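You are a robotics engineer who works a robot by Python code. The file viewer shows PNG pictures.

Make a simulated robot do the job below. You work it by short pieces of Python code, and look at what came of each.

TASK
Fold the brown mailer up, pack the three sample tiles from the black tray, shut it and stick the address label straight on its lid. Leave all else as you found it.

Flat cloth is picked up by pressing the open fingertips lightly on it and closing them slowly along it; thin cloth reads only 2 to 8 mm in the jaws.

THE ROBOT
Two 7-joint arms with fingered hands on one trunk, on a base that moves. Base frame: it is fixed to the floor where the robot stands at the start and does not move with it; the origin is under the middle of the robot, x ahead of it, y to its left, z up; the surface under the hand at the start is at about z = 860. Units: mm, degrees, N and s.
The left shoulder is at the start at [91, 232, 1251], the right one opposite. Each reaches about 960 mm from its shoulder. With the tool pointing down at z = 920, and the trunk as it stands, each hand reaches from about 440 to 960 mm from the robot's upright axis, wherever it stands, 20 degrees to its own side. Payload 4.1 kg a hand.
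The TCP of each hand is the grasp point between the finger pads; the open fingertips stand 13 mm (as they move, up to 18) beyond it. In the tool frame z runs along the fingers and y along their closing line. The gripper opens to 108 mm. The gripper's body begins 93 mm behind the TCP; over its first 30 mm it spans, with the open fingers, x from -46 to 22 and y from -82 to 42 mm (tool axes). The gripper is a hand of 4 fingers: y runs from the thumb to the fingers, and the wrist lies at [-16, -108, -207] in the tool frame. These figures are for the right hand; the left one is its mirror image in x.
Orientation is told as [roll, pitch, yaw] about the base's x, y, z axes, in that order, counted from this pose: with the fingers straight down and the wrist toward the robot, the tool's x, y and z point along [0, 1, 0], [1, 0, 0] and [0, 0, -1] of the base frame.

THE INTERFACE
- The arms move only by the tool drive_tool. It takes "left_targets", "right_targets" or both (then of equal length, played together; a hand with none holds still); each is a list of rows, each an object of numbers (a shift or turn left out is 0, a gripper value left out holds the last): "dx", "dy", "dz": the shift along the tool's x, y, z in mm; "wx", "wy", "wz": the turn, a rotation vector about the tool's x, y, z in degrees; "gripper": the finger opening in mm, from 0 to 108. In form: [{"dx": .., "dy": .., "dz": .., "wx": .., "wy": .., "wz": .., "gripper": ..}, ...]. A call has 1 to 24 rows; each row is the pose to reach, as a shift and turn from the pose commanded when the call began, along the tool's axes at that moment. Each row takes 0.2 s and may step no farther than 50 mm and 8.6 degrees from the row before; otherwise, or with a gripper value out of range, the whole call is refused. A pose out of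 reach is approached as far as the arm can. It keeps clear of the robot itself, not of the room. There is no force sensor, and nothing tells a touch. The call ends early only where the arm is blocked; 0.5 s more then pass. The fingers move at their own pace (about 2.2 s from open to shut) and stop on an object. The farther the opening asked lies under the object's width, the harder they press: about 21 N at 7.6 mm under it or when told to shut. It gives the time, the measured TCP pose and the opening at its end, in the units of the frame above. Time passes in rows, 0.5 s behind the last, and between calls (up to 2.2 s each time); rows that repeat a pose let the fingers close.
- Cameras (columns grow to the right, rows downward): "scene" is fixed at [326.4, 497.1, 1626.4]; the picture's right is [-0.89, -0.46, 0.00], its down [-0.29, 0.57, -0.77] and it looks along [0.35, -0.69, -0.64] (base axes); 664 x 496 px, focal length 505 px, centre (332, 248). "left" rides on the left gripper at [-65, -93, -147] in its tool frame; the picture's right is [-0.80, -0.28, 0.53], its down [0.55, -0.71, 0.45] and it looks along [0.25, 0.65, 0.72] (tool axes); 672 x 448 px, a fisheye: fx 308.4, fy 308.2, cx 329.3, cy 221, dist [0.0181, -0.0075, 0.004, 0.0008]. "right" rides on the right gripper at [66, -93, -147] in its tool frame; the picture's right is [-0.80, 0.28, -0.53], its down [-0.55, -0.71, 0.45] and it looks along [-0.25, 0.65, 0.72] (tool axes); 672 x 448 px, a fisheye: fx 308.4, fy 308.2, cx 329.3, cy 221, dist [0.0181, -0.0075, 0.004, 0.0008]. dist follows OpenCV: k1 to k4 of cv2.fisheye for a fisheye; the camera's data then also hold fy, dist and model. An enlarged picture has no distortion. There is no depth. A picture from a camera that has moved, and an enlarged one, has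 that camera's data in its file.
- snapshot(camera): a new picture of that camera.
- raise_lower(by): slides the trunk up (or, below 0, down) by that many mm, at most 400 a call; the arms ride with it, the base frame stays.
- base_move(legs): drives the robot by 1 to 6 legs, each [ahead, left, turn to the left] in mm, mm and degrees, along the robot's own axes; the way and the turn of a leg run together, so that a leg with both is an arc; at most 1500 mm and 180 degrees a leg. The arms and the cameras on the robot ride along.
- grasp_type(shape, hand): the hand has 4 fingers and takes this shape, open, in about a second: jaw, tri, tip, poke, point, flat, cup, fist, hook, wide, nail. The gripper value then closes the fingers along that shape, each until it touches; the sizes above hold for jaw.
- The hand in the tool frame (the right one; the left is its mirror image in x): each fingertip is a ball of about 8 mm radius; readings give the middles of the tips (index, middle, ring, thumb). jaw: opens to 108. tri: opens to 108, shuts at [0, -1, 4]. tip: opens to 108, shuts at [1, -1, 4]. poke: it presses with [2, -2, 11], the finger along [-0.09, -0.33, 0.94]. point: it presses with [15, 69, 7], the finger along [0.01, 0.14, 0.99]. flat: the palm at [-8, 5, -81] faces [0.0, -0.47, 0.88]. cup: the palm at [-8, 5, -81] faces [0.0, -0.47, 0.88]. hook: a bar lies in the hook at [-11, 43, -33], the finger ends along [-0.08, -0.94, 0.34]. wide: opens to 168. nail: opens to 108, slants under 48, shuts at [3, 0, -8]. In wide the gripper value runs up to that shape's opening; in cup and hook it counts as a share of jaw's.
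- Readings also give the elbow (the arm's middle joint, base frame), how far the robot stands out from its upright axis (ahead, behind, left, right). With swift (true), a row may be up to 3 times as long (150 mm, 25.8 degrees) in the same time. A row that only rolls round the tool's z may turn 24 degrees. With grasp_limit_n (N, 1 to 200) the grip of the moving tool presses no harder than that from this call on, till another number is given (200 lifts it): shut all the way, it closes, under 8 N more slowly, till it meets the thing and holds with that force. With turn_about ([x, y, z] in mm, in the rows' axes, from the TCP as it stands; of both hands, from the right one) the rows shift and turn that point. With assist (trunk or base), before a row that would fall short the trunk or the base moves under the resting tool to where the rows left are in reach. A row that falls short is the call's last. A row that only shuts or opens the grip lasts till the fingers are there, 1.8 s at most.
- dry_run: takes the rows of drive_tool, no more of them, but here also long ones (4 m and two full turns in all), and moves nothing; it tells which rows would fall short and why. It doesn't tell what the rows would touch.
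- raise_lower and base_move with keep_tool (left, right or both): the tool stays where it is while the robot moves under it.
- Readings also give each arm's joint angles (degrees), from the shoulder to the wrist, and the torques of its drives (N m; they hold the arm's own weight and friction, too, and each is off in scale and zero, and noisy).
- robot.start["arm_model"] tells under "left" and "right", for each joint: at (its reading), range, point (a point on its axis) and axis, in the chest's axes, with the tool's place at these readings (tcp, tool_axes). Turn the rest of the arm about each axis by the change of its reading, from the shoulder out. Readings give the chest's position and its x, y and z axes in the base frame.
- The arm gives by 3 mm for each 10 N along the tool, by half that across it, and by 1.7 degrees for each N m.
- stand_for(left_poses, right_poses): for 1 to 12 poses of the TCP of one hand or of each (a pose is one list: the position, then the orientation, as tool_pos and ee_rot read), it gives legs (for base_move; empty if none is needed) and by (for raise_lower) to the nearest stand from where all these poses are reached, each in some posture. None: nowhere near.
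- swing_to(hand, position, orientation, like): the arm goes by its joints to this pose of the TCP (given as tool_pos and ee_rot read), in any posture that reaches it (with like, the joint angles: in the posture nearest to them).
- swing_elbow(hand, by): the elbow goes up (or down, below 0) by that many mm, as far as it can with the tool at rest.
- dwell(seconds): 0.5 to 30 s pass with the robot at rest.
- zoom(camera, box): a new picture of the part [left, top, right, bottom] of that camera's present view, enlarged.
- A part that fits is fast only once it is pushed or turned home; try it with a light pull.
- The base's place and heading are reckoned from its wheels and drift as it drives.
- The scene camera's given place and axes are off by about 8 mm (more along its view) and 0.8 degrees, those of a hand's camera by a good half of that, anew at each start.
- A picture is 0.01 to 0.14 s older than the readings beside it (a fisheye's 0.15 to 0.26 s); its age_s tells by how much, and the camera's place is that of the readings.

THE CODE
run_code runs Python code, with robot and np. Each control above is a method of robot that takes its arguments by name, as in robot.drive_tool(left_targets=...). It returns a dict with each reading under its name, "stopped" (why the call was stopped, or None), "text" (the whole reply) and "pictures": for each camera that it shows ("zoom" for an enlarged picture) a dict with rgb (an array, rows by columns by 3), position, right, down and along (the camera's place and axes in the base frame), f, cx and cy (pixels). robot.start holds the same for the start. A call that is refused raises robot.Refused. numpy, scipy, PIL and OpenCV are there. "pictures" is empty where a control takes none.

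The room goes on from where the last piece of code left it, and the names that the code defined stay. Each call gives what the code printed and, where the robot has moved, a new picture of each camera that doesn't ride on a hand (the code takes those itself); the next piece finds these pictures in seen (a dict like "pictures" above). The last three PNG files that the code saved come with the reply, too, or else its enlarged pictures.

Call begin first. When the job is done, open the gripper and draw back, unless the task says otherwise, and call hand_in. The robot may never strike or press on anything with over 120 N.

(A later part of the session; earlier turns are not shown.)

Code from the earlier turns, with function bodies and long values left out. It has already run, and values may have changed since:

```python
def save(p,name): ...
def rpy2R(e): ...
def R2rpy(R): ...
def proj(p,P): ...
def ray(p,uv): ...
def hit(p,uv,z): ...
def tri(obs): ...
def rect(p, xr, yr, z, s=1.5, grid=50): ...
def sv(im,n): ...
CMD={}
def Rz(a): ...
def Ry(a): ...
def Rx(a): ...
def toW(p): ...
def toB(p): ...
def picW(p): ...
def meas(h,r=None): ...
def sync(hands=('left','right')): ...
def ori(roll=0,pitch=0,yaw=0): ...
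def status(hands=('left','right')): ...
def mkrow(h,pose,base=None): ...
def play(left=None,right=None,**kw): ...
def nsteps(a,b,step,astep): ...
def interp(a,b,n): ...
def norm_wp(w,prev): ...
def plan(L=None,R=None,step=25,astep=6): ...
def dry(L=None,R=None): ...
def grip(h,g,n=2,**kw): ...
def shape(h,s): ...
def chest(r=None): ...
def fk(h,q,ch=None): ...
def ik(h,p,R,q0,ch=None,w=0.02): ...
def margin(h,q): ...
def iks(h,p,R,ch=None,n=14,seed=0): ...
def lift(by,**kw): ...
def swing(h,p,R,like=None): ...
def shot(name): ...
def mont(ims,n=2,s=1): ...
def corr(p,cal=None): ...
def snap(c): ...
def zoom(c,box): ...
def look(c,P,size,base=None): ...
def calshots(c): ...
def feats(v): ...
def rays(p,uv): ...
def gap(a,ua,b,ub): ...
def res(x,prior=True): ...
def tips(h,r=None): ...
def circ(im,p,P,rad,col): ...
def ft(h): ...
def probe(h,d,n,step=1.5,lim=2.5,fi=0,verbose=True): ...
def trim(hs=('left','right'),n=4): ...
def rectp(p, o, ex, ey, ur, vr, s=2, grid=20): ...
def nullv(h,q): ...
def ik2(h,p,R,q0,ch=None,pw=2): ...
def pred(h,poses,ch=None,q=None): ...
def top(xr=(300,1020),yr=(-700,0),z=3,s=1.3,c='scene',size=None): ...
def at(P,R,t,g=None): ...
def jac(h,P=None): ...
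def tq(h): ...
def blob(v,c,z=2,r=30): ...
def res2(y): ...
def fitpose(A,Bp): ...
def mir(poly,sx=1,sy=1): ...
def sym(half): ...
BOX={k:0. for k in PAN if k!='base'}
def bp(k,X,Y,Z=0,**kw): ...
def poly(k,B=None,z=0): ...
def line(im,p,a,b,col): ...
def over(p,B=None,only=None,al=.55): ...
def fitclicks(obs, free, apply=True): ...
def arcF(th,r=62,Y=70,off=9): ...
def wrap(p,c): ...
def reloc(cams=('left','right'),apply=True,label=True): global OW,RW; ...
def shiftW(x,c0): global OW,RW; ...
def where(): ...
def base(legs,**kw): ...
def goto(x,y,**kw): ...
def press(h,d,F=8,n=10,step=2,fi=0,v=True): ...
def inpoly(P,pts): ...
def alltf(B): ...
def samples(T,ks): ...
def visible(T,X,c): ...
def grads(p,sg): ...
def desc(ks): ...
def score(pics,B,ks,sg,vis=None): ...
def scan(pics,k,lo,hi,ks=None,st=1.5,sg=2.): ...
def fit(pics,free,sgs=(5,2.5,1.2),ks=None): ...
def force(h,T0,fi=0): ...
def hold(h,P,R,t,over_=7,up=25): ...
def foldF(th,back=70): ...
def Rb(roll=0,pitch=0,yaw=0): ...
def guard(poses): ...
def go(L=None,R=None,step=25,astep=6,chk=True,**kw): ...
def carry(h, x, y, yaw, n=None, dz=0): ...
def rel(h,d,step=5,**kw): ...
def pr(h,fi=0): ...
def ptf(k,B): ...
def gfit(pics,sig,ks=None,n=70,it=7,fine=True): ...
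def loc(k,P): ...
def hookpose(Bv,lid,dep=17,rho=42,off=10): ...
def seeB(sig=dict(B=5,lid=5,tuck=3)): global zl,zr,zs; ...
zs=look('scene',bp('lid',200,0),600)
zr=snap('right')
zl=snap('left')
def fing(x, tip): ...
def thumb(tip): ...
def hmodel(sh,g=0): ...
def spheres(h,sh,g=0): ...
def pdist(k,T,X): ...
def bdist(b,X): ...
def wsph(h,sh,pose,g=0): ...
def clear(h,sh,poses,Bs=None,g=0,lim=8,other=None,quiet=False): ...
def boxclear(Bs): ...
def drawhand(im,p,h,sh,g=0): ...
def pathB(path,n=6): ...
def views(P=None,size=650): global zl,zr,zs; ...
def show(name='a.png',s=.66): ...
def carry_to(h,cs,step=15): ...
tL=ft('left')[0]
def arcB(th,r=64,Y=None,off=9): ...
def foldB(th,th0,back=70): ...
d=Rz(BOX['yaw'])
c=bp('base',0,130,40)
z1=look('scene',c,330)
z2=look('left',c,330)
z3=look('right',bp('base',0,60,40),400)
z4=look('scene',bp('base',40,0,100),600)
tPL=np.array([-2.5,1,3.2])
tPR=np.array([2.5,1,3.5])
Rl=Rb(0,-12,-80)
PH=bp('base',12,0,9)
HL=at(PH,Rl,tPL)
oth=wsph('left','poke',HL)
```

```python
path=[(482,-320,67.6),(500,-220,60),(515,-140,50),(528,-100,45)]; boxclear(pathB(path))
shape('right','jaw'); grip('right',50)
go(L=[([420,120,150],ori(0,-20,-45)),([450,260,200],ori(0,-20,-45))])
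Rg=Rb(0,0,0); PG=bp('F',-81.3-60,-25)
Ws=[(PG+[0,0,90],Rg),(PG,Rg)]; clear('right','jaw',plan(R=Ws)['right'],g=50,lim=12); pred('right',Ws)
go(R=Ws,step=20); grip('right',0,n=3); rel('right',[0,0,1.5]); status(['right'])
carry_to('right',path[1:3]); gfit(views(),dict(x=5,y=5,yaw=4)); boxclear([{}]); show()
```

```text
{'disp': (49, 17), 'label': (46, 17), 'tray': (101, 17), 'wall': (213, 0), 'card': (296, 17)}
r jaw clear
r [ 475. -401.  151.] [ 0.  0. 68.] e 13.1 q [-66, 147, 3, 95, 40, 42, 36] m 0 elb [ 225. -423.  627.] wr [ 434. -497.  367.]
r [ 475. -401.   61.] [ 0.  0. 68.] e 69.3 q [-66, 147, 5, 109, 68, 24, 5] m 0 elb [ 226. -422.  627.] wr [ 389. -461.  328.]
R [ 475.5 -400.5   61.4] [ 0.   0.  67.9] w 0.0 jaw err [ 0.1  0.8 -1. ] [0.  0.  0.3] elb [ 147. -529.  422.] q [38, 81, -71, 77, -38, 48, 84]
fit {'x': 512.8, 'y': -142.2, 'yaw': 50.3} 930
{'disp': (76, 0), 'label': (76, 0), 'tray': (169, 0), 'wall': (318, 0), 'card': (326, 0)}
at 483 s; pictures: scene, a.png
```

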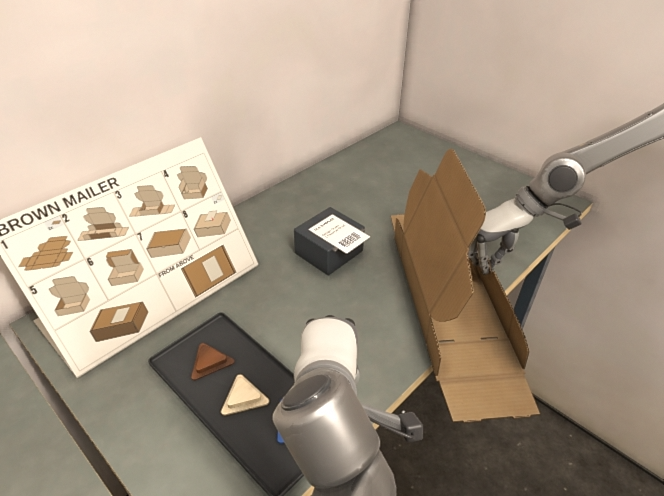

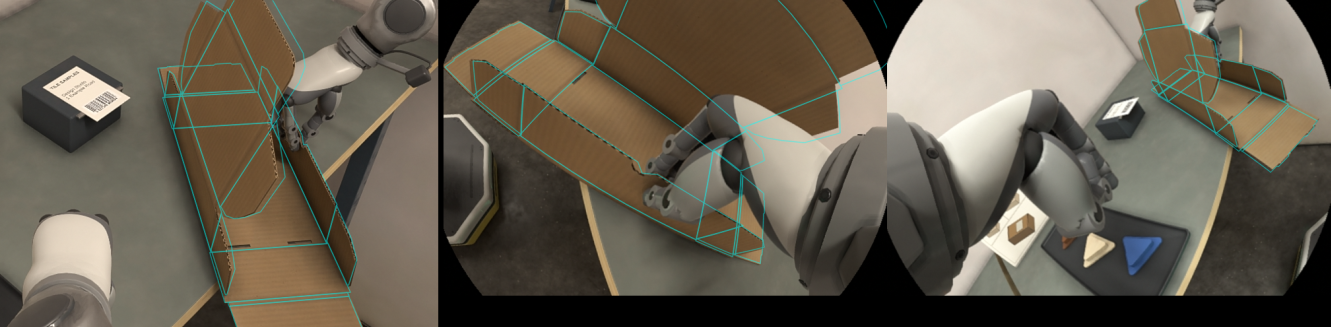

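```python
carry_to('right',path[3:]); grip('right',50); rel('right',[0,0,60],step=15)
go(R=[([380,-260,170],ori(0,-10,30))],L=[([380,200,170],ori(0,-15,-40))]); trim(); status()
def survey(c=None,s1=430):
    global zs,zr,zl
    robot.dwell(seconds=.5); c=bp('base',10,40,50) if c is None else c
    zs=look('scene',c+[0,0,30],s1*1.3); zr=look('right',c,s1) or snap('right'); zl=look('left',c,s1) or snap('left'); return [zs,zr,zl]
gfit(survey(),dict(x=3,y=3,yaw=2,B=3,F=2,lid=3),n=100,it=8); show(s=.75)
```

```text
trim left [ 0.8  3.2 -0.8] [-0.24  0.2  -0.19]
trim right [-0.4  0.3 -2.9] [0.12 0.19 0.23]
L [381.4 202.8 169.9] [ -0.3 -15.  -40.1] w 0.1 poke err [ 0.6 -0.4  0.7] [ 0. -0.  0.] elb [218. 636. 451.] q [61, 75, -103, 144, -12, -44, 89]
R [ 378.4 -259.4  167.2] [ 0.2 -9.9 30.2] w 50.7 jaw err [-1.2  0.3  0.1] [ 0. -0. -0.] elb [  92. -537.  571.] q [88, 101, -138, 131, -40, -16, 120]
fit {'x': 534.7, 'y': -102.8, 'yaw': 40.7, 'B': 86.8, 'F': 93.5, 'lid': 17.3} 1239
at 494 s; pictures: scene, a.png
```

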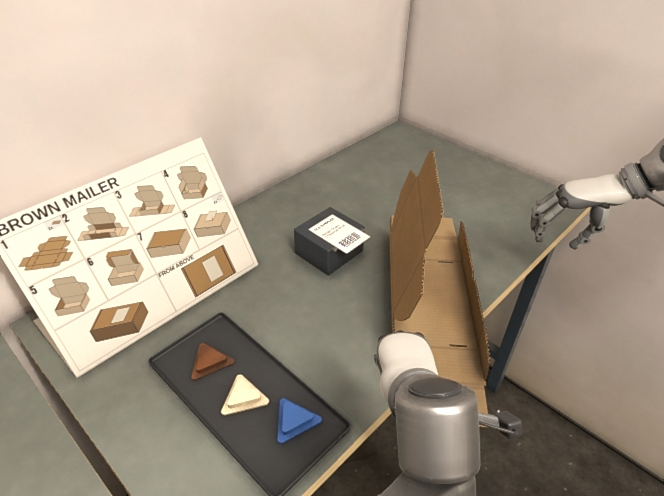

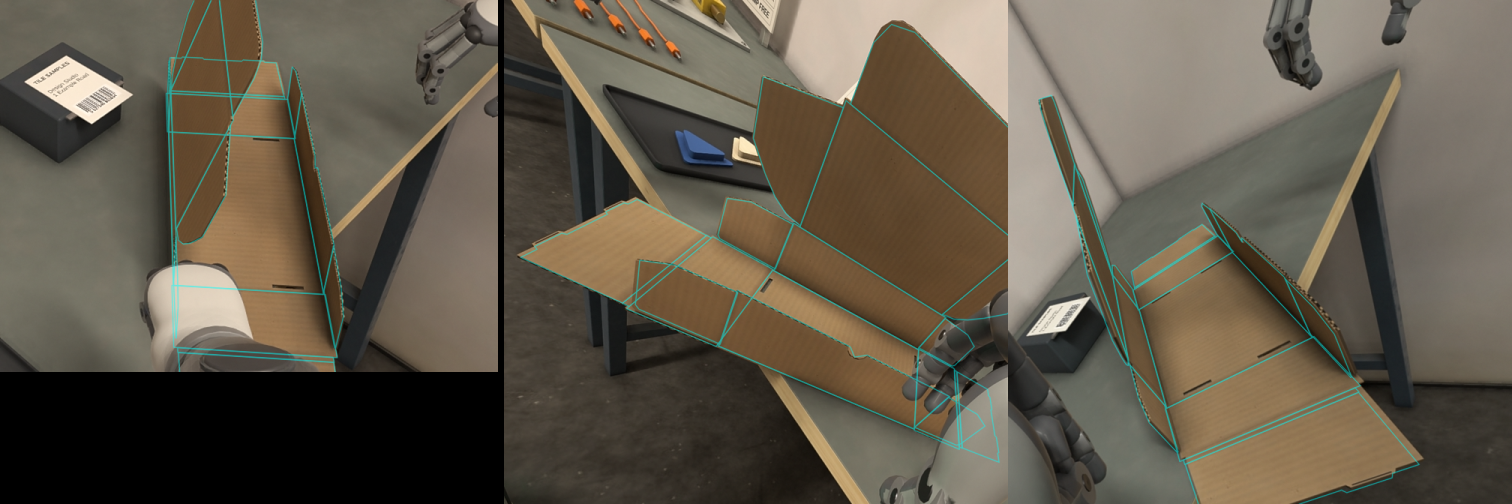

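```python
shape('right','poke'); goto(-120,45); trim(); reloc(('right',))
Rl=Rb(0,-12,-72); PH=bp('base',8,15,9); HL=at(PH,Rl,tPL)
WL=[at(PH+Rz(BOX['yaw'])@[-25,110,130],Rl,tPL),at(PH+Rz(BOX['yaw'])@[-10,20,60],Rl,tPL),HL]
clear('left','poke',plan(L=WL)['left'],lim=15); pred('left',[HL])
oth=wsph('left','poke',HL)
Rr=Rb(0,-8,-10); ths=[100,90,70,50]
Ws=[at(bp('F',-81.3-62,-50,9,F=t),Rr,tPR) for t in ths]
clear('right','poke',Ws,[dict(F=min(t,93)) for t in ths],lim=15,other=oth); pred('right',Ws[::3]); sv(zl['rgb'],'a.png')
```

```text
None robot [-1.213e+02  3.990e+01  1.000e-01] [494.0, 289.0, 640.0, 683.0]
trim left [-0.6  0.9 -0.6] [-0.09  0.04  0.02]
trim right [-0.1  1.  -0.3] [-0.01  0.02  0.03]
reloc 0 0 [0. 0. 0.] sd [10.  10.   0.6] rms 0.0
l poke base/i3 -0@17; table/i3 2@17; lid/palm 8@10; tuck/palm 8@10; dL/palm 10@10; dL/r1 13@6; dL/r2 14@6
l [531. -83.  13.] [  0. -12. -31.] e 0.0 q [41, 9, -63, 80, 5, -53, 49] m 32 elb [220. 286. 181.] wr [412.   8. 193.]
r poke F/i3 0@1; F/t2 6@0; F/t3 6@0; F/i2 9@1
r [ 520. -184.   64.] [ 0. -8. 31.] e 0.0 q [32, 56, -53, 109, 35, -42, 35] m 35 elb [ 147. -479.  287.] wr [ 412. -267.  254.]
r [ 481. -218.   58.] [ 0. -8. 31.] e 0.0 q [26, 62, -52, 114, 33, -39, 36] m 30 elb [ 106. -509.  300.] wr [ 372. -301.  247.]
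at 500 s; pictures: scene, a.png
```

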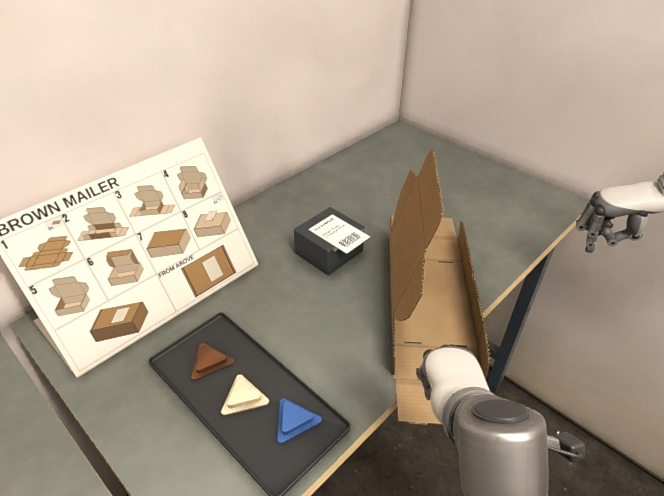

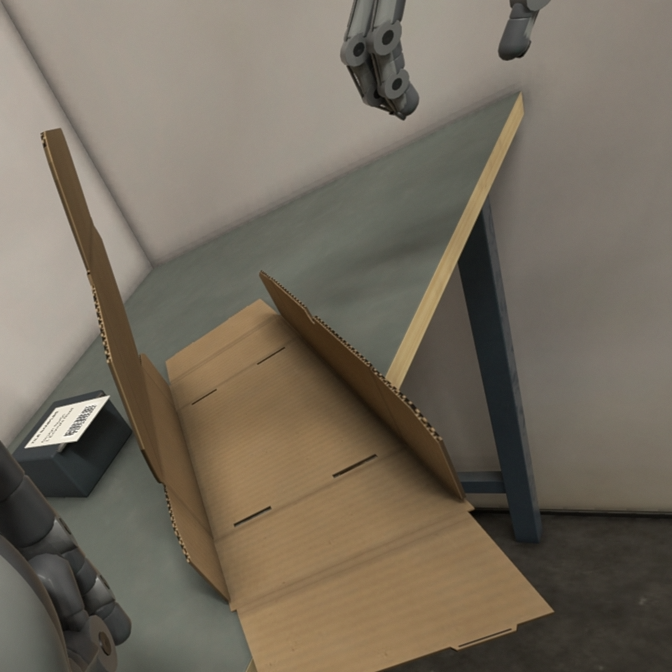

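```python
reloc(('left',))
gfit(survey(),dict(x=2,y=2,yaw=1))
tPL=np.array([-2.5,1,3.2]); PH=bp('base',8,15,9); Rl=Rb(0,-12,-72)
go(L=[at(PH+Rz(BOX['yaw'])@[-35,130,130],Rl,tPL),at(PH+Rz(BOX['yaw'])@[-15,20,60],Rl,tPL)],step=20); hold('left',PH,Rl,tPL,over_=7); pr('left')
Rr=Rb(0,-8,-10); tPR=np.array([2.5,1.5,3.5])
def inF(t,r=62): return at(bp('F',-81.3-r,-50,9,F=t),Rr,tPR)
go(R=[(inF(105)[0]+[0,0,50],Rr),inF(105)],step=20); trim('right'); tPR=ft('right')[0]; print(tPR)
def measF():
    global zs,zl
    robot.dwell(seconds=.5); zs=look('scene',bp('F',-130,-40),330); zl=snap('left')
    scan([zs,zl],'F',BOX['F']-8,BOX['F']+8,st=.7,sg=2.5); fit([zs,zl],['F'],sgs=(2.5,)); return zs
a=measF()
go(R=[inF(t) for t in range(96,64,-5)],step=8); pr('right'); pr('left')
go(R=[inF(t) for t in range(70,106,7)],step=8)
b=measF(); sv(mont([over(a,only=['F','eFL','eFR']),over(b,only=['F','eFL','eFR'])]),'a.png')
```

```text
reloc 1 1 [-0.15  0.3  -0.03] sd [9.49 3.39 0.55] rms 0.22
fit {'x': 534.4, 'y': -102.7, 'yaw': 40.6} 1258
l tip [529.9 -87.2  11.7] [-3.2 -1.3  3. ] e [ 1.5 -1.6  8. ]
trim right [-0.9 -0.6  0.7] [ 0.14  0.05 -0.19]
[1.7 0.7 3.1]
fit {'F': 86.7} 86
r tip [ 493.3 -205.2   59.1] [3.5 1.  4.3] e [ 1.5 -2.4 -1.1]
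l tip [533.4 -89.4  11.2] [-2.5  2.3  3.9] e [ 1.4 -2.5  7.6]
fit {'F': 79.6} 96
at 518 s; pictures: scene, a.png
```

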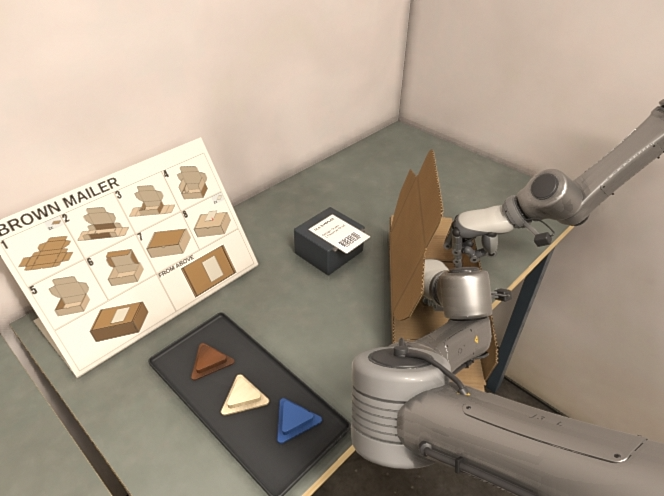

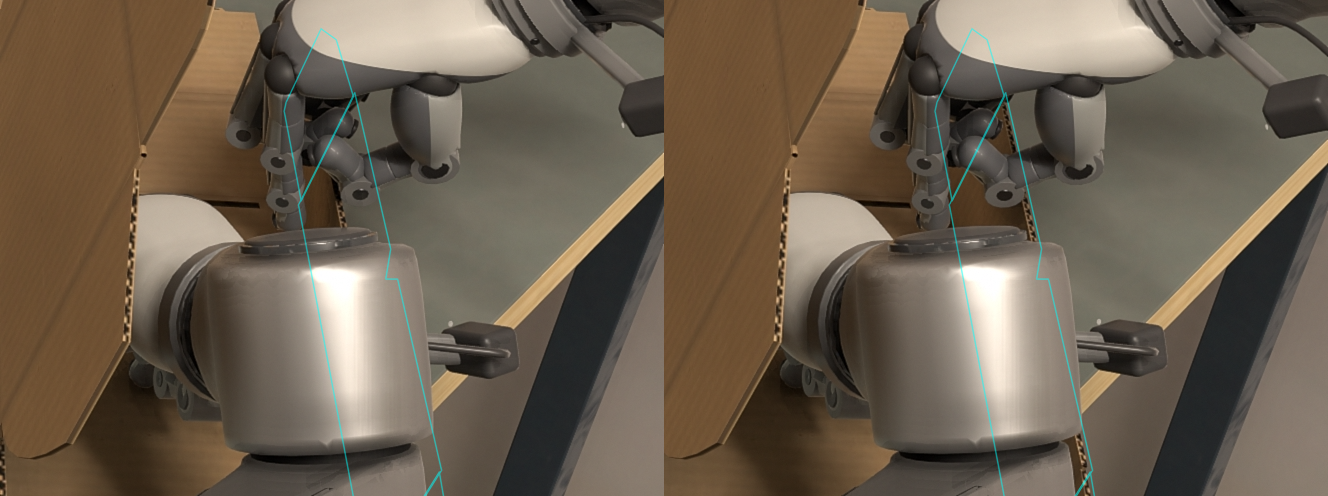

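```python
z0=look('left',bp('F',-130,20),260); sv(over(z0,dict(BOX,F=84),only=['F','eFL','eFR','base']),'a.png')
def outF(t,r=62): return at(bp('F',-81.3-r,-50,-9,F=t),Rr,tPR)
go(R=[(inF(105)[0]+[0,0,35],Rr),(outF(72)[0]+[0,0,38],Rr),outF(72)],step=12)
go(R=[outF(t) for t in (78,84,88,91)],step=4); pr('right')
go(R=[outF(74)],step=6); go(R=[(outF(70)[0]+[0,0,60],Rr)],step=15)
robot.dwell(seconds=.5); z1=look('left',bp('F',-130,20),260); z2=look('right',bp('F',-130,40),260)
sv(mont([over(z1,dict(BOX,F=88),only=['F','eFL','eFR','base']),over(z2,dict(BOX,F=88),only=['F','eFL','eFR','base'])]),'b.png')
```

```text
r tip [ 497.1 -199.7   62.3] [ 3.1 -1.8  2.4] e [ 0.8 -0.9 -1.2]
at 526 s; pictures: scene, a.png, b.png
```

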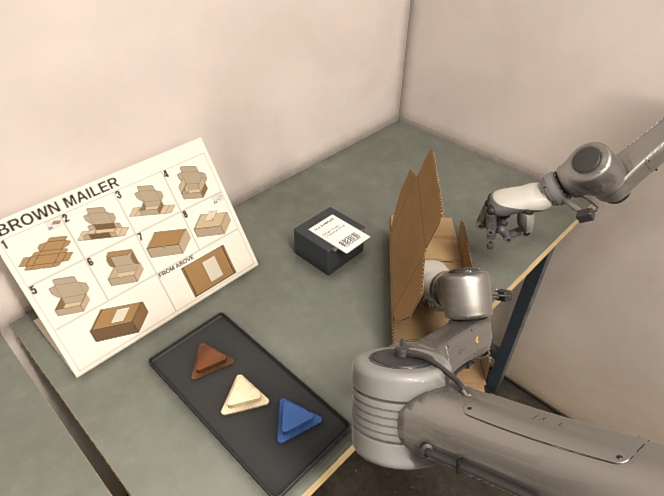

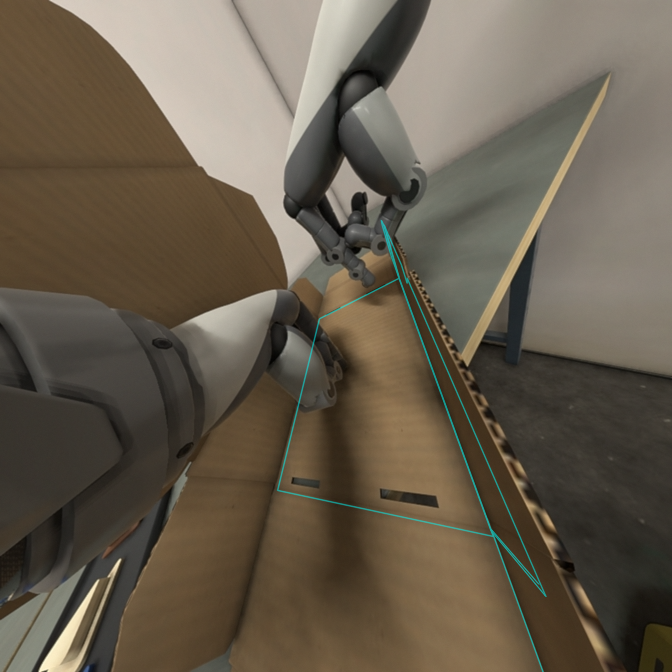

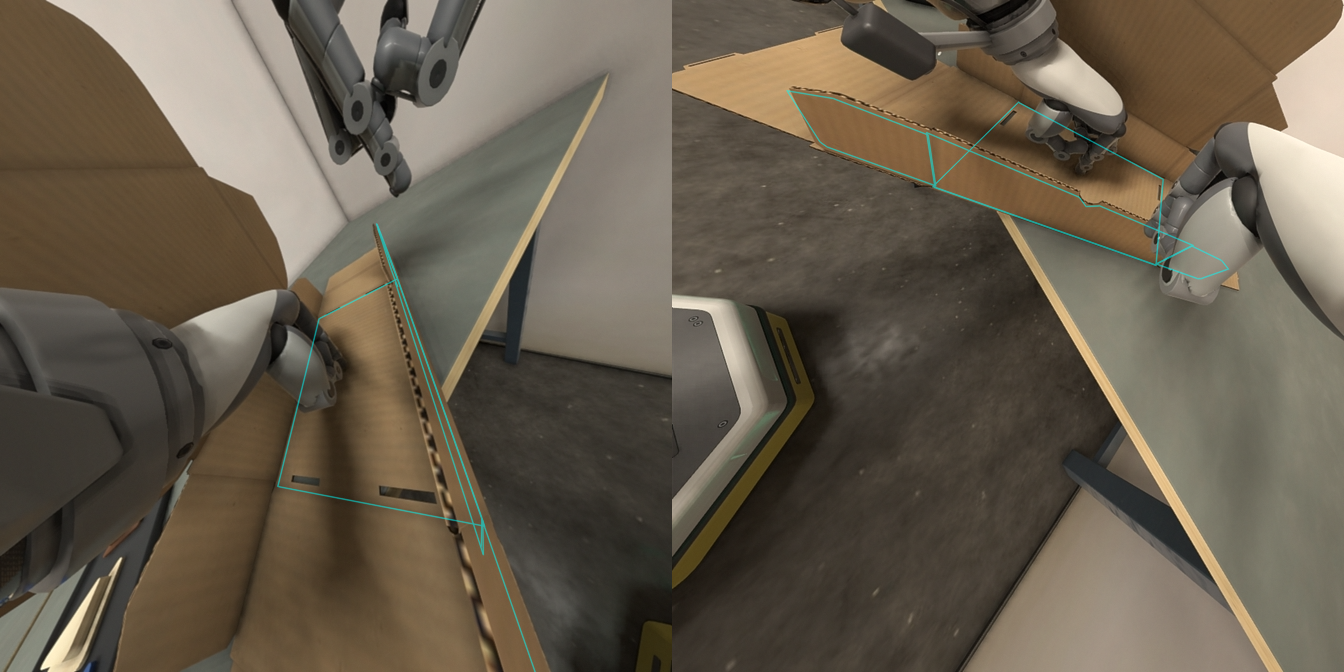

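```python
BOX['F']=90.5
def earpose(k,e,hd,pitch,t,r=58,h=46,off=9,roll=0):
    sx=1 if k[1]=='B' else -1; sy=1 if k[2]=='L' else -1
    return at(bp(k,sx*(81.3+h),sy*(123.5+r),-off,**{k:e}),Rb(roll,pitch,hd),t)
tL=np.array([-15,67.5,0.])
HR=at(bp('base',-5,5,9),Rb(0,-8,15),tPR); clear('right','poke',[HR],lim=15); pred('right',[HR]); oth=wsph('right','poke',HR)
es=list(range(0,141,10))
WB=[earpose('eBL',e,np.interp(e,[0,60,140],[-105,-90,-70]),-25,tL) for e in es]
clear('left','point',WB,[dict(eBL=e) for e in es],lim=12,other=oth); pred('left',WB[::7])
WF=[earpose('eFL',e,np.interp(e,[0,60,140],[-60,-75,-90]),-25,tL) for e in es]
clear('left','point',WF,[dict(eFL=e,eBL=95) for e in es],lim=12,other=oth); pred('left',WF[::7])
```

```text
r poke base/i3 -0@0; table/i3 2@0; F/t1 10@0; F/t2 12@0
r [ 528. -104.   13.] [-0. -8. 56.] e 0.0 q [41, 48, -62, 97, 62, -34, -3] m 47 elb [ 202. -431.  285.] wr [ 465. -225.  203.]
l point eBL/i3 -1@5; dL/palm -0@14; eBL/i2 -0@0; dL/r1 6@14
l [474. 157.  18.] [  0. -25. -64.] e 0.0 q [44, 53, -84, 94, 6, 8, 51] m 50 elb [192. 546. 307.] wr [408. 332. 160.]
l [430.  89.  21.] [  0. -25. -47.] e 0.0 q [23, 40, -62, 109, 2, -27, 42] m 35 elb [108. 502. 188.] wr [315. 235. 163.]
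l [464.  31.  21.] [  0. -25. -29.] e 0.0 q [20, 22, -57, 102, -15, -44, 51] m 42 elb [102. 398. 129.] wr [310. 136. 163.]
l point eFL/i3 -1@12; eFL/i2 3@0; eBL/r2 6@14; eBL/r1 6@14; eBL/m1 12@14; eBL/m2 12@14
l [295.  11.  19.] [ -0. -25. -19.] e 0.0 q [0, 17, -66, 115, -43, -59, 58] m 29 elb [-43. 367.  89.] wr [126.  88. 160.]
l [373.  42.  18.] [  0. -25. -36.] e 0.0 q [13, 29, -61, 114, -17, -43, 49] m 30 elb [ 49. 444. 129.] wr [233. 164. 160.]
l [423.  -6.  18.] [  0. -25. -49.] e 0.0 q [26, 29, -65, 105, -1, -33, 41] m 39 elb [136. 432. 160.] wr [314. 145. 160.]
at 526 s; pictures: none, as the robot has not moved
```

```python
def D(x,y,z): return Rz(BOX['yaw'])@np.array([x,y,z],float)
rel('left',[0,0,20],step=8); p=CMD['left'][0]; go(L=[p+D(-15,20,30),p+D(-30,150,100),p+D(0,270,110)],step=20)
shape('left','point')
Rr=Rb(0,-8,15); PH=bp('base',-5,5,9)
go(R=[at(PH+D(-20,0,115),Rr,tPR),at(PH+[0,0,50],Rr,tPR)]); hold('right',PH,Rr,tPR,over_=7); pr('right')
trim('left'); tL=ft('left')[0]; print(tL)
gfit(survey(),dict(x=2,y=2,yaw=1,B=2,F=2,lid=2))
def eB(e): return earpose('eBL',e,np.interp(e,[0,60,140],[-105,-88,-62]),-28,tL)
W0=[(eB(-15)[0]+D(0,60,50),eB(-15)[1]),eB(-15)]; clear('left','point',plan(L=W0)['left'],lim=12); show()
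```

```text
r tip [ 528.1 -104.8   12.5] [ 2.4 -1.7  1.9] e [ 2.7 -0.9  7.6]
trim left [ 0.  -0.4 -1.2] [-0.03  0.14 -0.03]
[-15.   68.4   0. ]
fit {'x': 532.8, 'y': -103.8, 'yaw': 40.9, 'B': 84.1, 'F': 94.4, 'lid': 20.5} 1120
l point clear
at 542 s; pictures: scene, a.png
```

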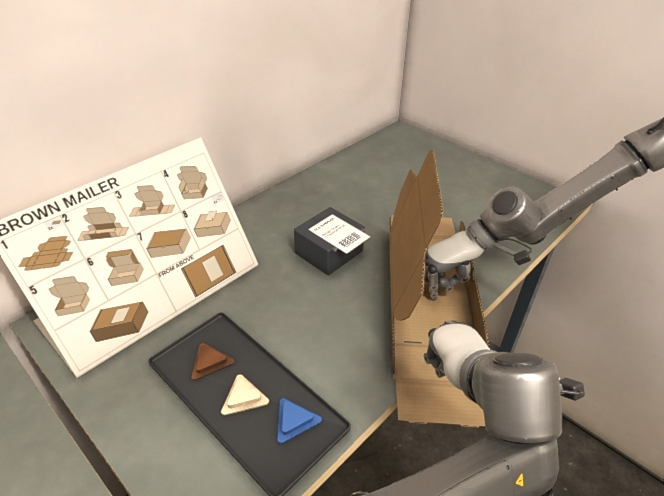

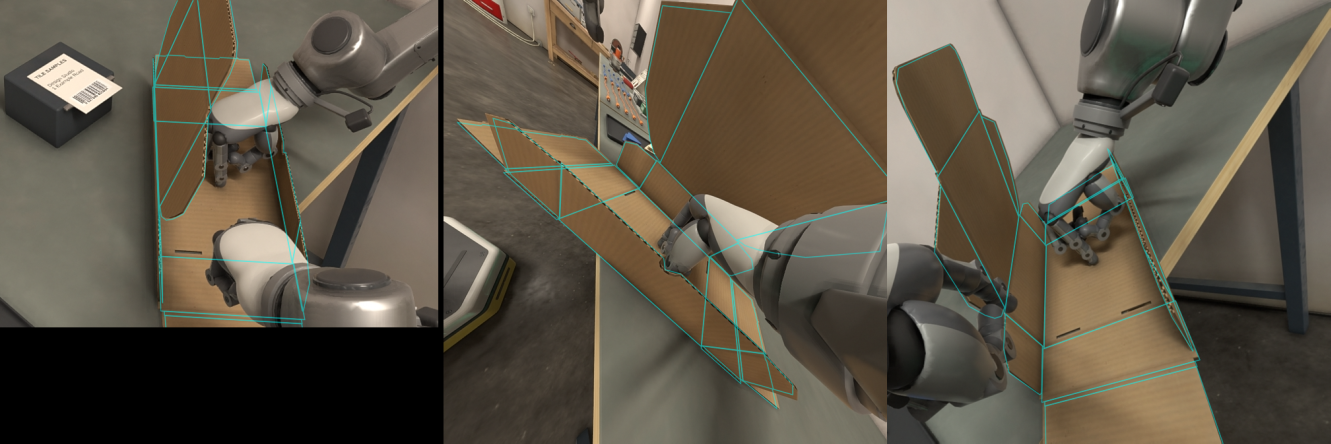

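```python
BOX.update(F=91,B=86,lid=18)
go(L=[CMD['left'][0]+D(90,20,0)]+W0,step=20); pr('left')
go(L=[eB(e) for e in range(-8,91,7)],step=8); pr('left'); pr('right')
BOX['eBL']=90; a=over(snap('right')); a2=over(look('scene',bp('base',40,120,40),330))
go(L=[eB(e) for e in range(95,131,7)],step=8); pr('left')
BOX['eBL']=130; b=over(snap('right')); b2=over(look('scene',bp('base',40,120,40),330))
go(L=[eB(e) for e in range(122,65,-8)],step=10)
sv(mont([a,a2,b,b2],2,.8),'a.png')
BOX['eBL']=90; robot.dwell(seconds=.5); z1=look('left',bp('eBL',120,160),200); z2=look('scene',bp('eBL',120,160),260); z3=look('right',bp('eBL',120,160),260)
sv(mont([over(z) for z in (z1,z2,z3) if z is not None],3,.7),'b.png')
```

```text
l tip [502.5 101.6  44.4] [-15.   68.4   0. ] e [ 2.6 -0.4  0.1]
l tip [467.4  17.2  53.6] [-15.3  67.    0.5] e [1.7 2.1 3. ]
r tip [ 522.1 -112.    13.7] [ 3.8 -8.4 -2.9] e [ 2.  -2.9  5. ]
l tip [500.7 -14.2  56.2] [-16.7  72.6  -1.6] e [ 0.8 -1.4  1.6]
at 558 s; pictures: scene, a.png, b.png
```

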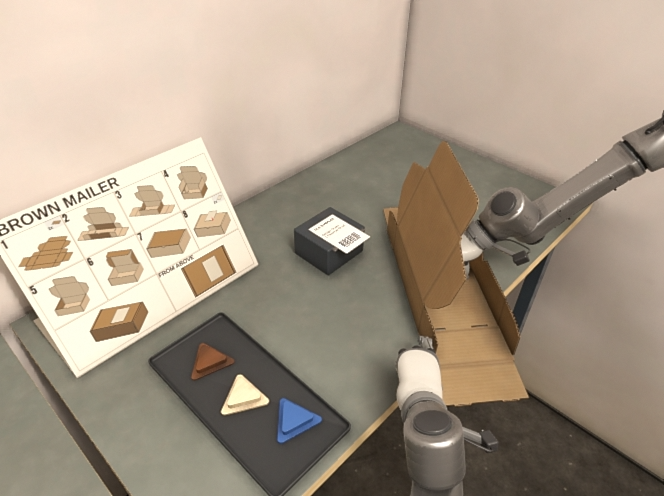

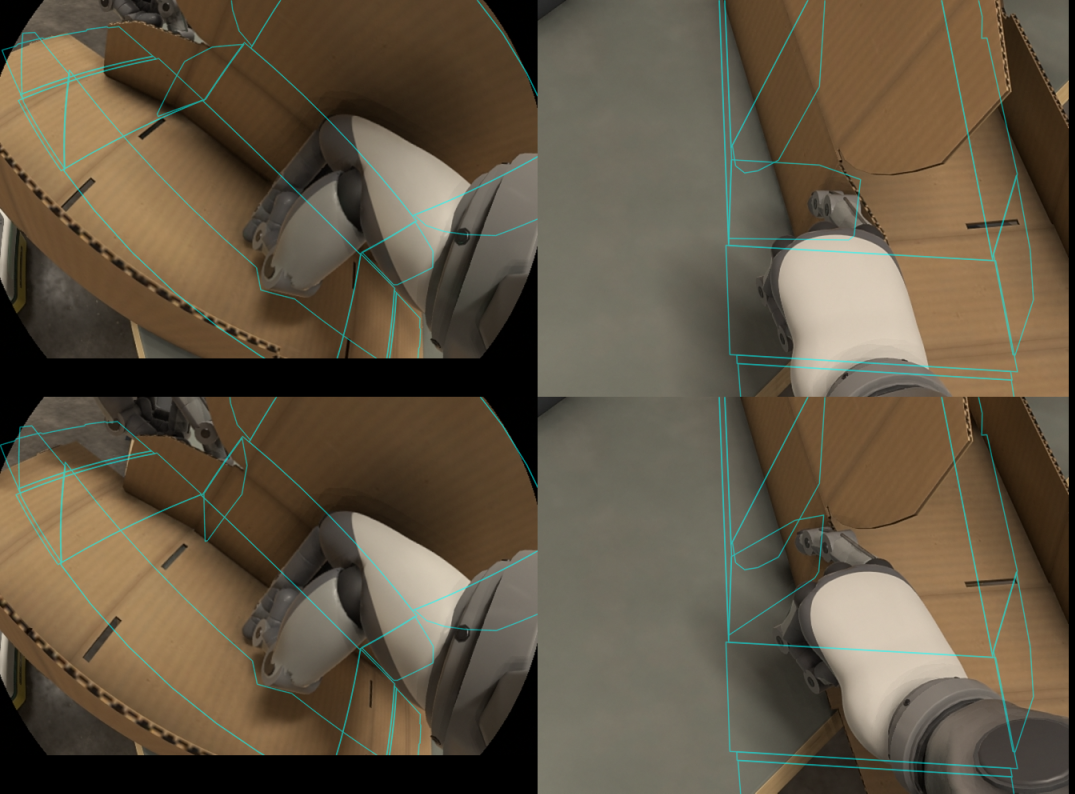

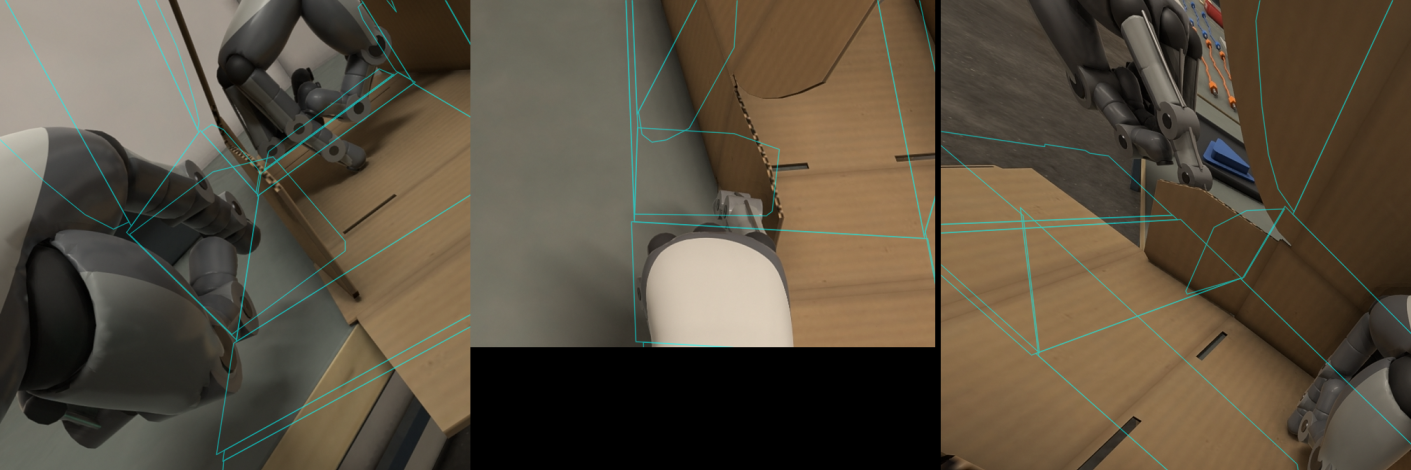

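```python
pr('right'); pr('left')
BOX.update(eBL=5,yaw=56,x=523,y=-113,B=90)
gfit(views(),dict(x=8,y=8,yaw=4,B=4,lid=3,F=3),n=110,it=9); fit([zs,zr,zl],['eBL']); show()
z1=look('left',bp('eBL',88,180),80); z2=look('right',bp('eBL',88,170),110)
sv(mont([z1['rgb'],z2['rgb']]),'b.png')
```

```text
r tip [ 523.  -112.2   12. ] [ 3.4 -9.  -1.5] e [ 2.8 -2.6  4.8]
l tip [458.5  34.8  52.8] [-14.5  68.4  -0.4] e [ 0.6 -2.5  2. ]
fit {'x': 541.8, 'y': -155.4, 'yaw': 51.2, 'B': 90.6, 'lid': 15.7, 'F': 92.0} 1086
fit {'eBL': 2.9} 63
at 558 s; pictures: scene, a.png, b.png
```

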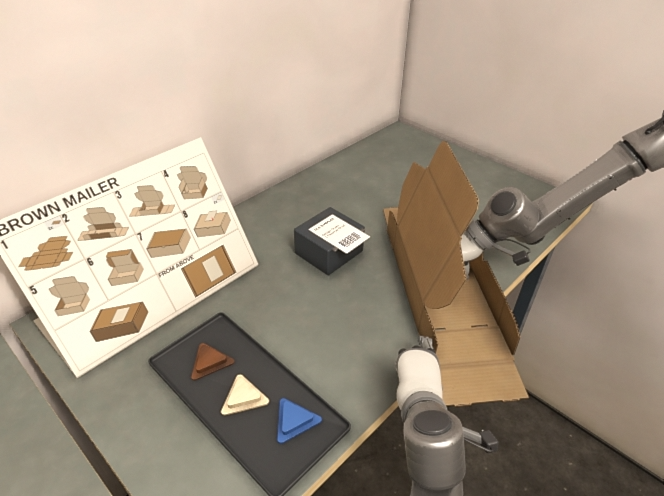

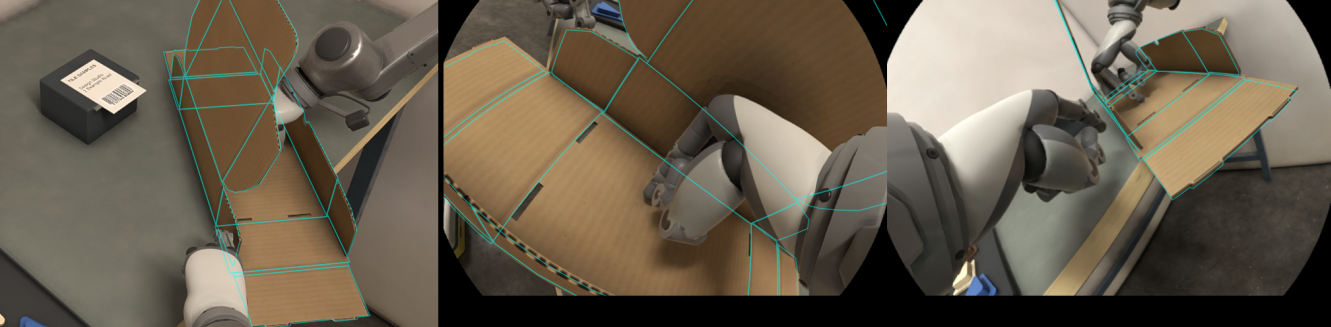

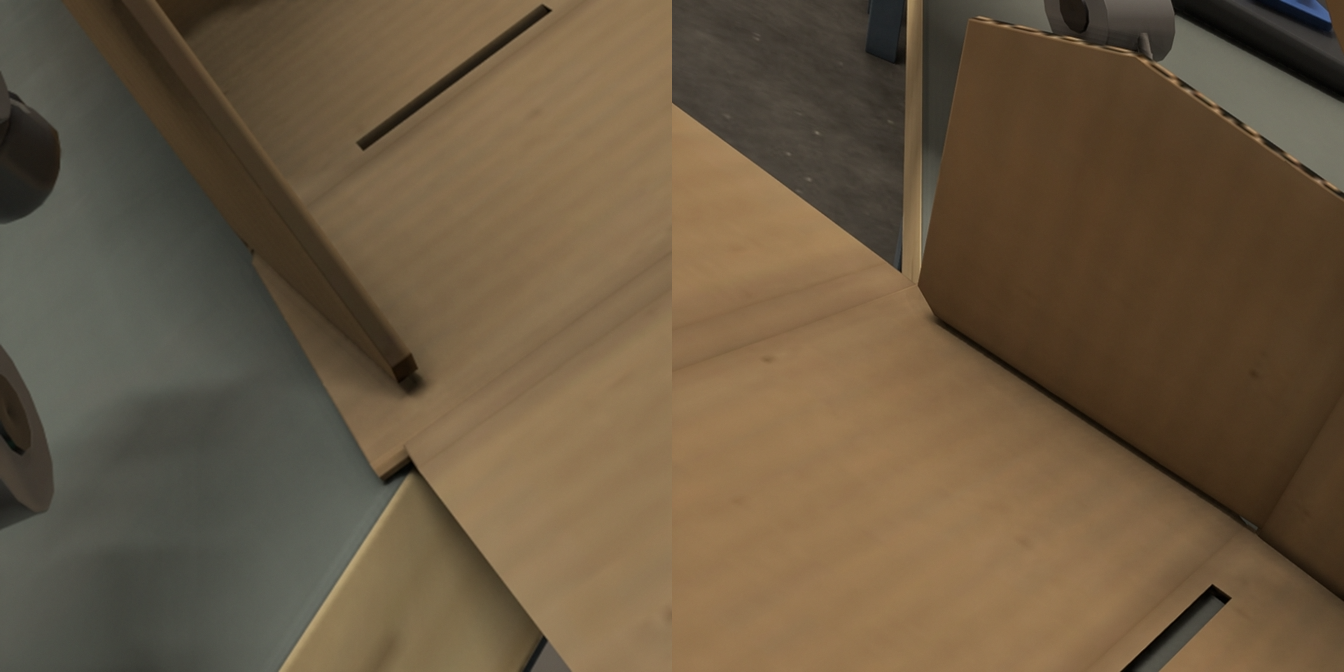

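```python
rel('left',D(20,40,10),step=15)
rel('right',[0,0,25],step=6); rel('right',D(-10,-20,30),step=15)
shape('right','jaw'); grip('right',0,n=3); print(ft('right'))
gfit(views(),dict(x=2,y=2,yaw=1,B=2,lid=2,F=2))
tJ=np.array([0,0,4.]); Rr=Rb(0,-6,10); PH=bp('base',0,25,9); HR=at(PH,Rr,tJ)
clear('right','jaw',[HR],lim=15); pred('right',[HR]); oth=wsph('right','jaw',HR)
def eB(e): return earpose('eBL',e,np.interp(e,[0,60,140],[-122,-92,-65]),-20,tL,r=59,h=15)
es=list(range(0,141,10)); WB=[eB(e) for e in es]
clear('left','point',WB,[dict(eBL=e) for e in es],lim=12,other=oth); pred('left',WB[::7])
clear('left','point',WB,[dict(eBL=max(0,e-10)) for e in es],lim=5,other=oth); show()
```

```text
[[  7.7   3.7   4.5]
 [ -8.7   1.4   3.4]
 [-26.2   5.1  -0.5]
 [  2.   -3.    1.7]]
fit {'x': 546.3, 'y': -155.6, 'yaw': 50.9, 'B': 78.6, 'lid': 36.2, 'F': 90.7} 925
r jaw base/t3 0@0; base/i3 1@0; base/m3 1@0; table/t3 2@0; table/i3 3@0; table/m3 3@0; base/r3 5@0; table/r3 7@0
r [ 527. -140.   14.] [ 0. -6. 61.] e 0.0 q [69, 55, -113, 86, 8, 9, 69] m 34 elb [ 269. -425.  419.] wr [ 478. -261.  208.]
l point eBL/i2 -1@0; eBL/i3 -1@0; eBL/i1 5@0; table/i3 6@0; oL/i3 6@1
l [457.  97.  -9.] [ -0. -20. -71.] e 0.0 q [53, 47, -95, 93, 14, 4, 46] m 51 elb [240. 504. 314.] wr [416. 266. 148.]
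l [407.  17.   3.] [ -0. -20. -38.] e 0.0 q [21, 26, -63, 108, -8, -46, 47] m 36 elb [104. 421. 135.] wr [281. 135. 160.]
l [448. -41.   1.] [  0. -20. -14.] e 0.0 q [20, 5, -59, 92, -28, -62, 61] m 28 elb [ 96. 288. 105.] wr [284.  16. 159.]
l point eBL/i2 -10@1; eBL/i3 -9@5; eBL/i1 -5@1
at 568 s; pictures: scene, a.png
```

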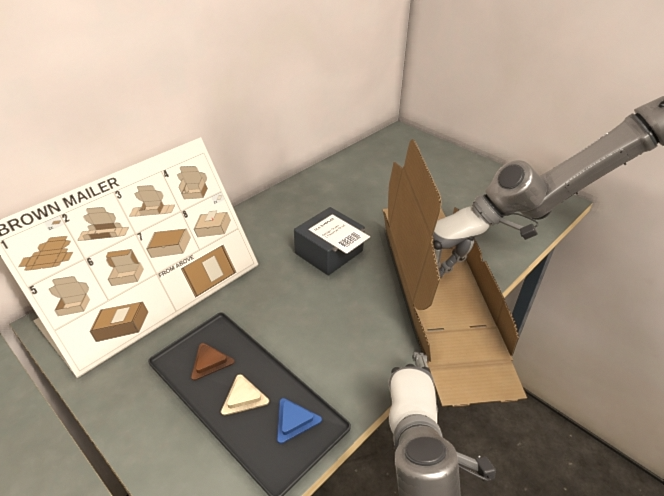

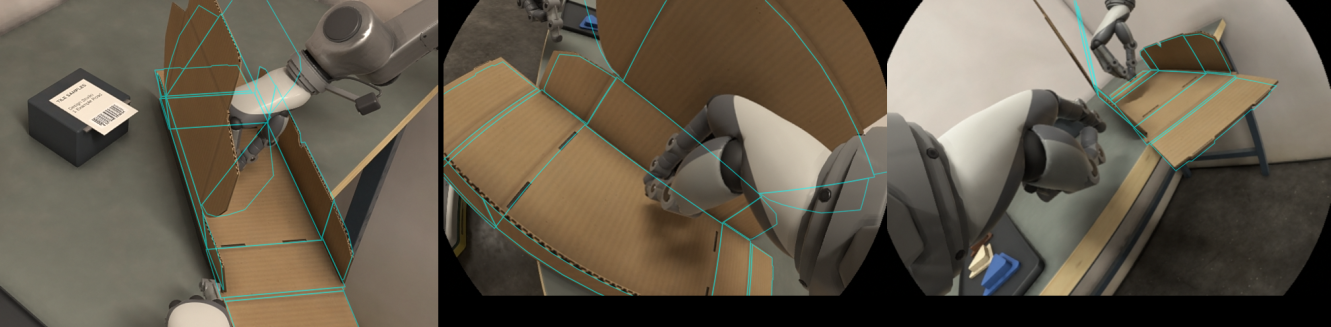

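```python
BOX.update(x=543,y=-155,yaw=51,B=82,lid=14)
gfit([zs,zr,zl],dict(x=3,y=3,yaw=1,B=4,lid=5,F=2),n=110,it=9); show(); print(ft('right'))
```

```text
fit {'x': 543.6, 'y': -153.4, 'yaw': 50.9, 'B': 78.3, 'lid': 17.0, 'F': 92.7} 1174
[[  7.7   3.7   4.5]
 [ -8.7   1.4   3.4]
 [-26.2   5.1  -0.5]
 [  2.   -3.    1.7]]
at 568 s; pictures: a.png
```

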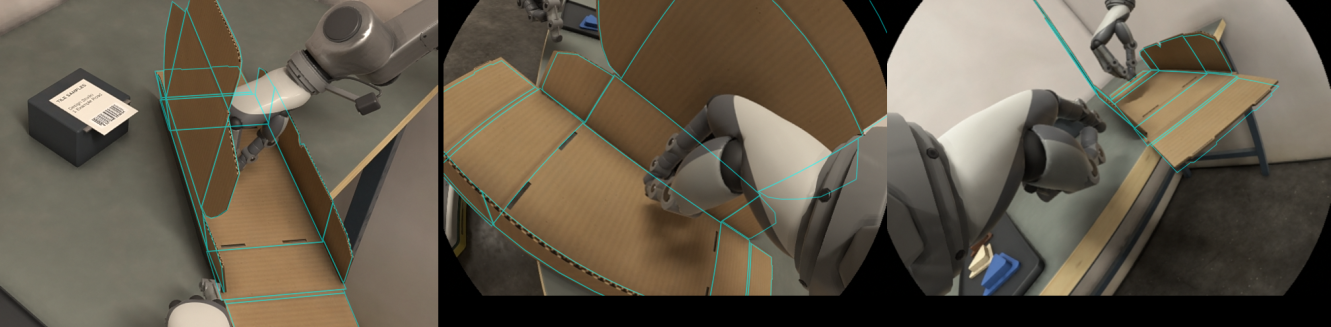

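```python
Rr=Rb(0,-6,10); PH=bp('base',0,25,9)
hold('right',PH,Rr,tJ,over_=8); pr('right'); print(ft('right').tolist())
BOX['B']=81; BOX['eBL']=2
def eB(e): return earpose('eBL',e,np.interp(e,[0,60,140],[-125,-95,-65]),-20,tL,r=59,h=16)
W0=[(eB(-15)[0]+D(10,20,25),eB(-15)[1]),eB(-15)]; clear('left','point',plan(L=W0)['left'],lim=8)
go(L=W0,step=15); pr('left')
go(L=[eB(e) for e in range(-8,51,6)],step=6); pr('left'); pr('right')
BOX['eBL']=45; gfit(views(),dict(x=2,y=2,yaw=1.5,B=3,eBL=10)); show()
```

```text
r tip [ 523.  -129.7   10.7] [7.2 4.7 4.4] e [2.9 0.3 7.6]
[[7.2, 4.7, 4.4], [-10.3, -1.2, 1.9], [-26.2, 5.1, -0.5], [2.0, -2.7, 2.3]]
l point table/i3 5@6
l tip [475.   43.1  14.3] [-14.5  68.4  -0.4] e [1.8 0.6 1. ]
l tip [442.2  -8.3  23.7] [-14.5  68.4  -0.4] e [ 1.1 -0.3  0.7]
r tip [ 523.2 -129.6   10.7] [7.2 4.7 4.4] e [3.  0.4 7.6]
fit {'x': 544.7, 'y': -155.1, 'yaw': 50.8, 'B': 82.6, 'eBL': 46.6} 910
at 578 s; pictures: scene, a.png
```

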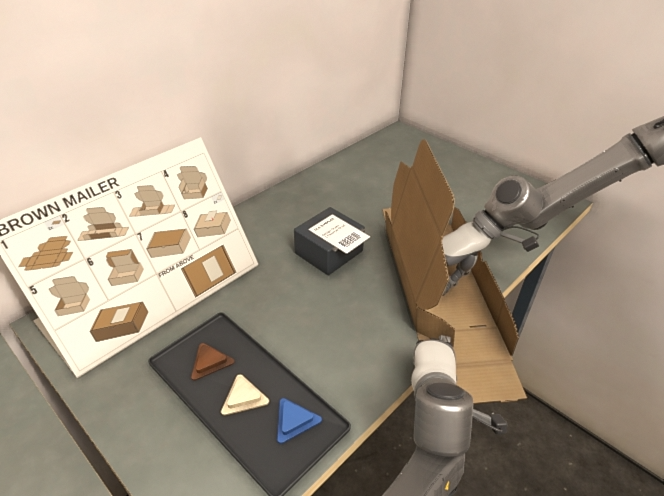

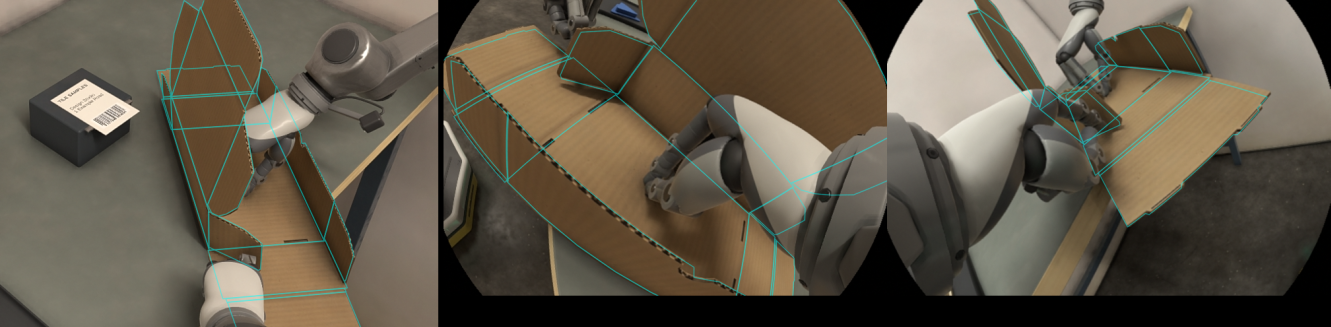

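```python
clear('right','jaw',[meas('right')]*3,[dict(eBL=e) for e in(110,130,145)],lim=15)
go(L=[eB(e) for e in range(54,133,6)],step=6); pr('left'); pr('right')
BOX['eBL']=130; gfit(views(),dict(B=3,eBL=8)); show('a.png')
go(L=[eB(e) for e in range(124,60,-8)],step=10)
BOX['eBL']=90; gfit(views(),dict(B=3,eBL=12)); show('b.png')
```

```text
r jaw base/t3 1@0; base/i3 1@0; base/m3 1@0; table/t3 3@0; table/i3 3@0; table/m3 3@0; base/r3 5@0; table/r3 7@0
l tip [496.4 -72.2  23.4] [-14.5  67.    0. ] e [ 2.  -1.4  0.4]
r tip [ 523.2 -129.6   10.7] [7.2 4.7 4.4] e [3.  0.4 7.6]
fit {'B': 83.0, 'eBL': 132.0} 328
fit {'B': 83.0, 'eBL': 90.1} 408
at 588 s; pictures: scene, a.png, b.png
```

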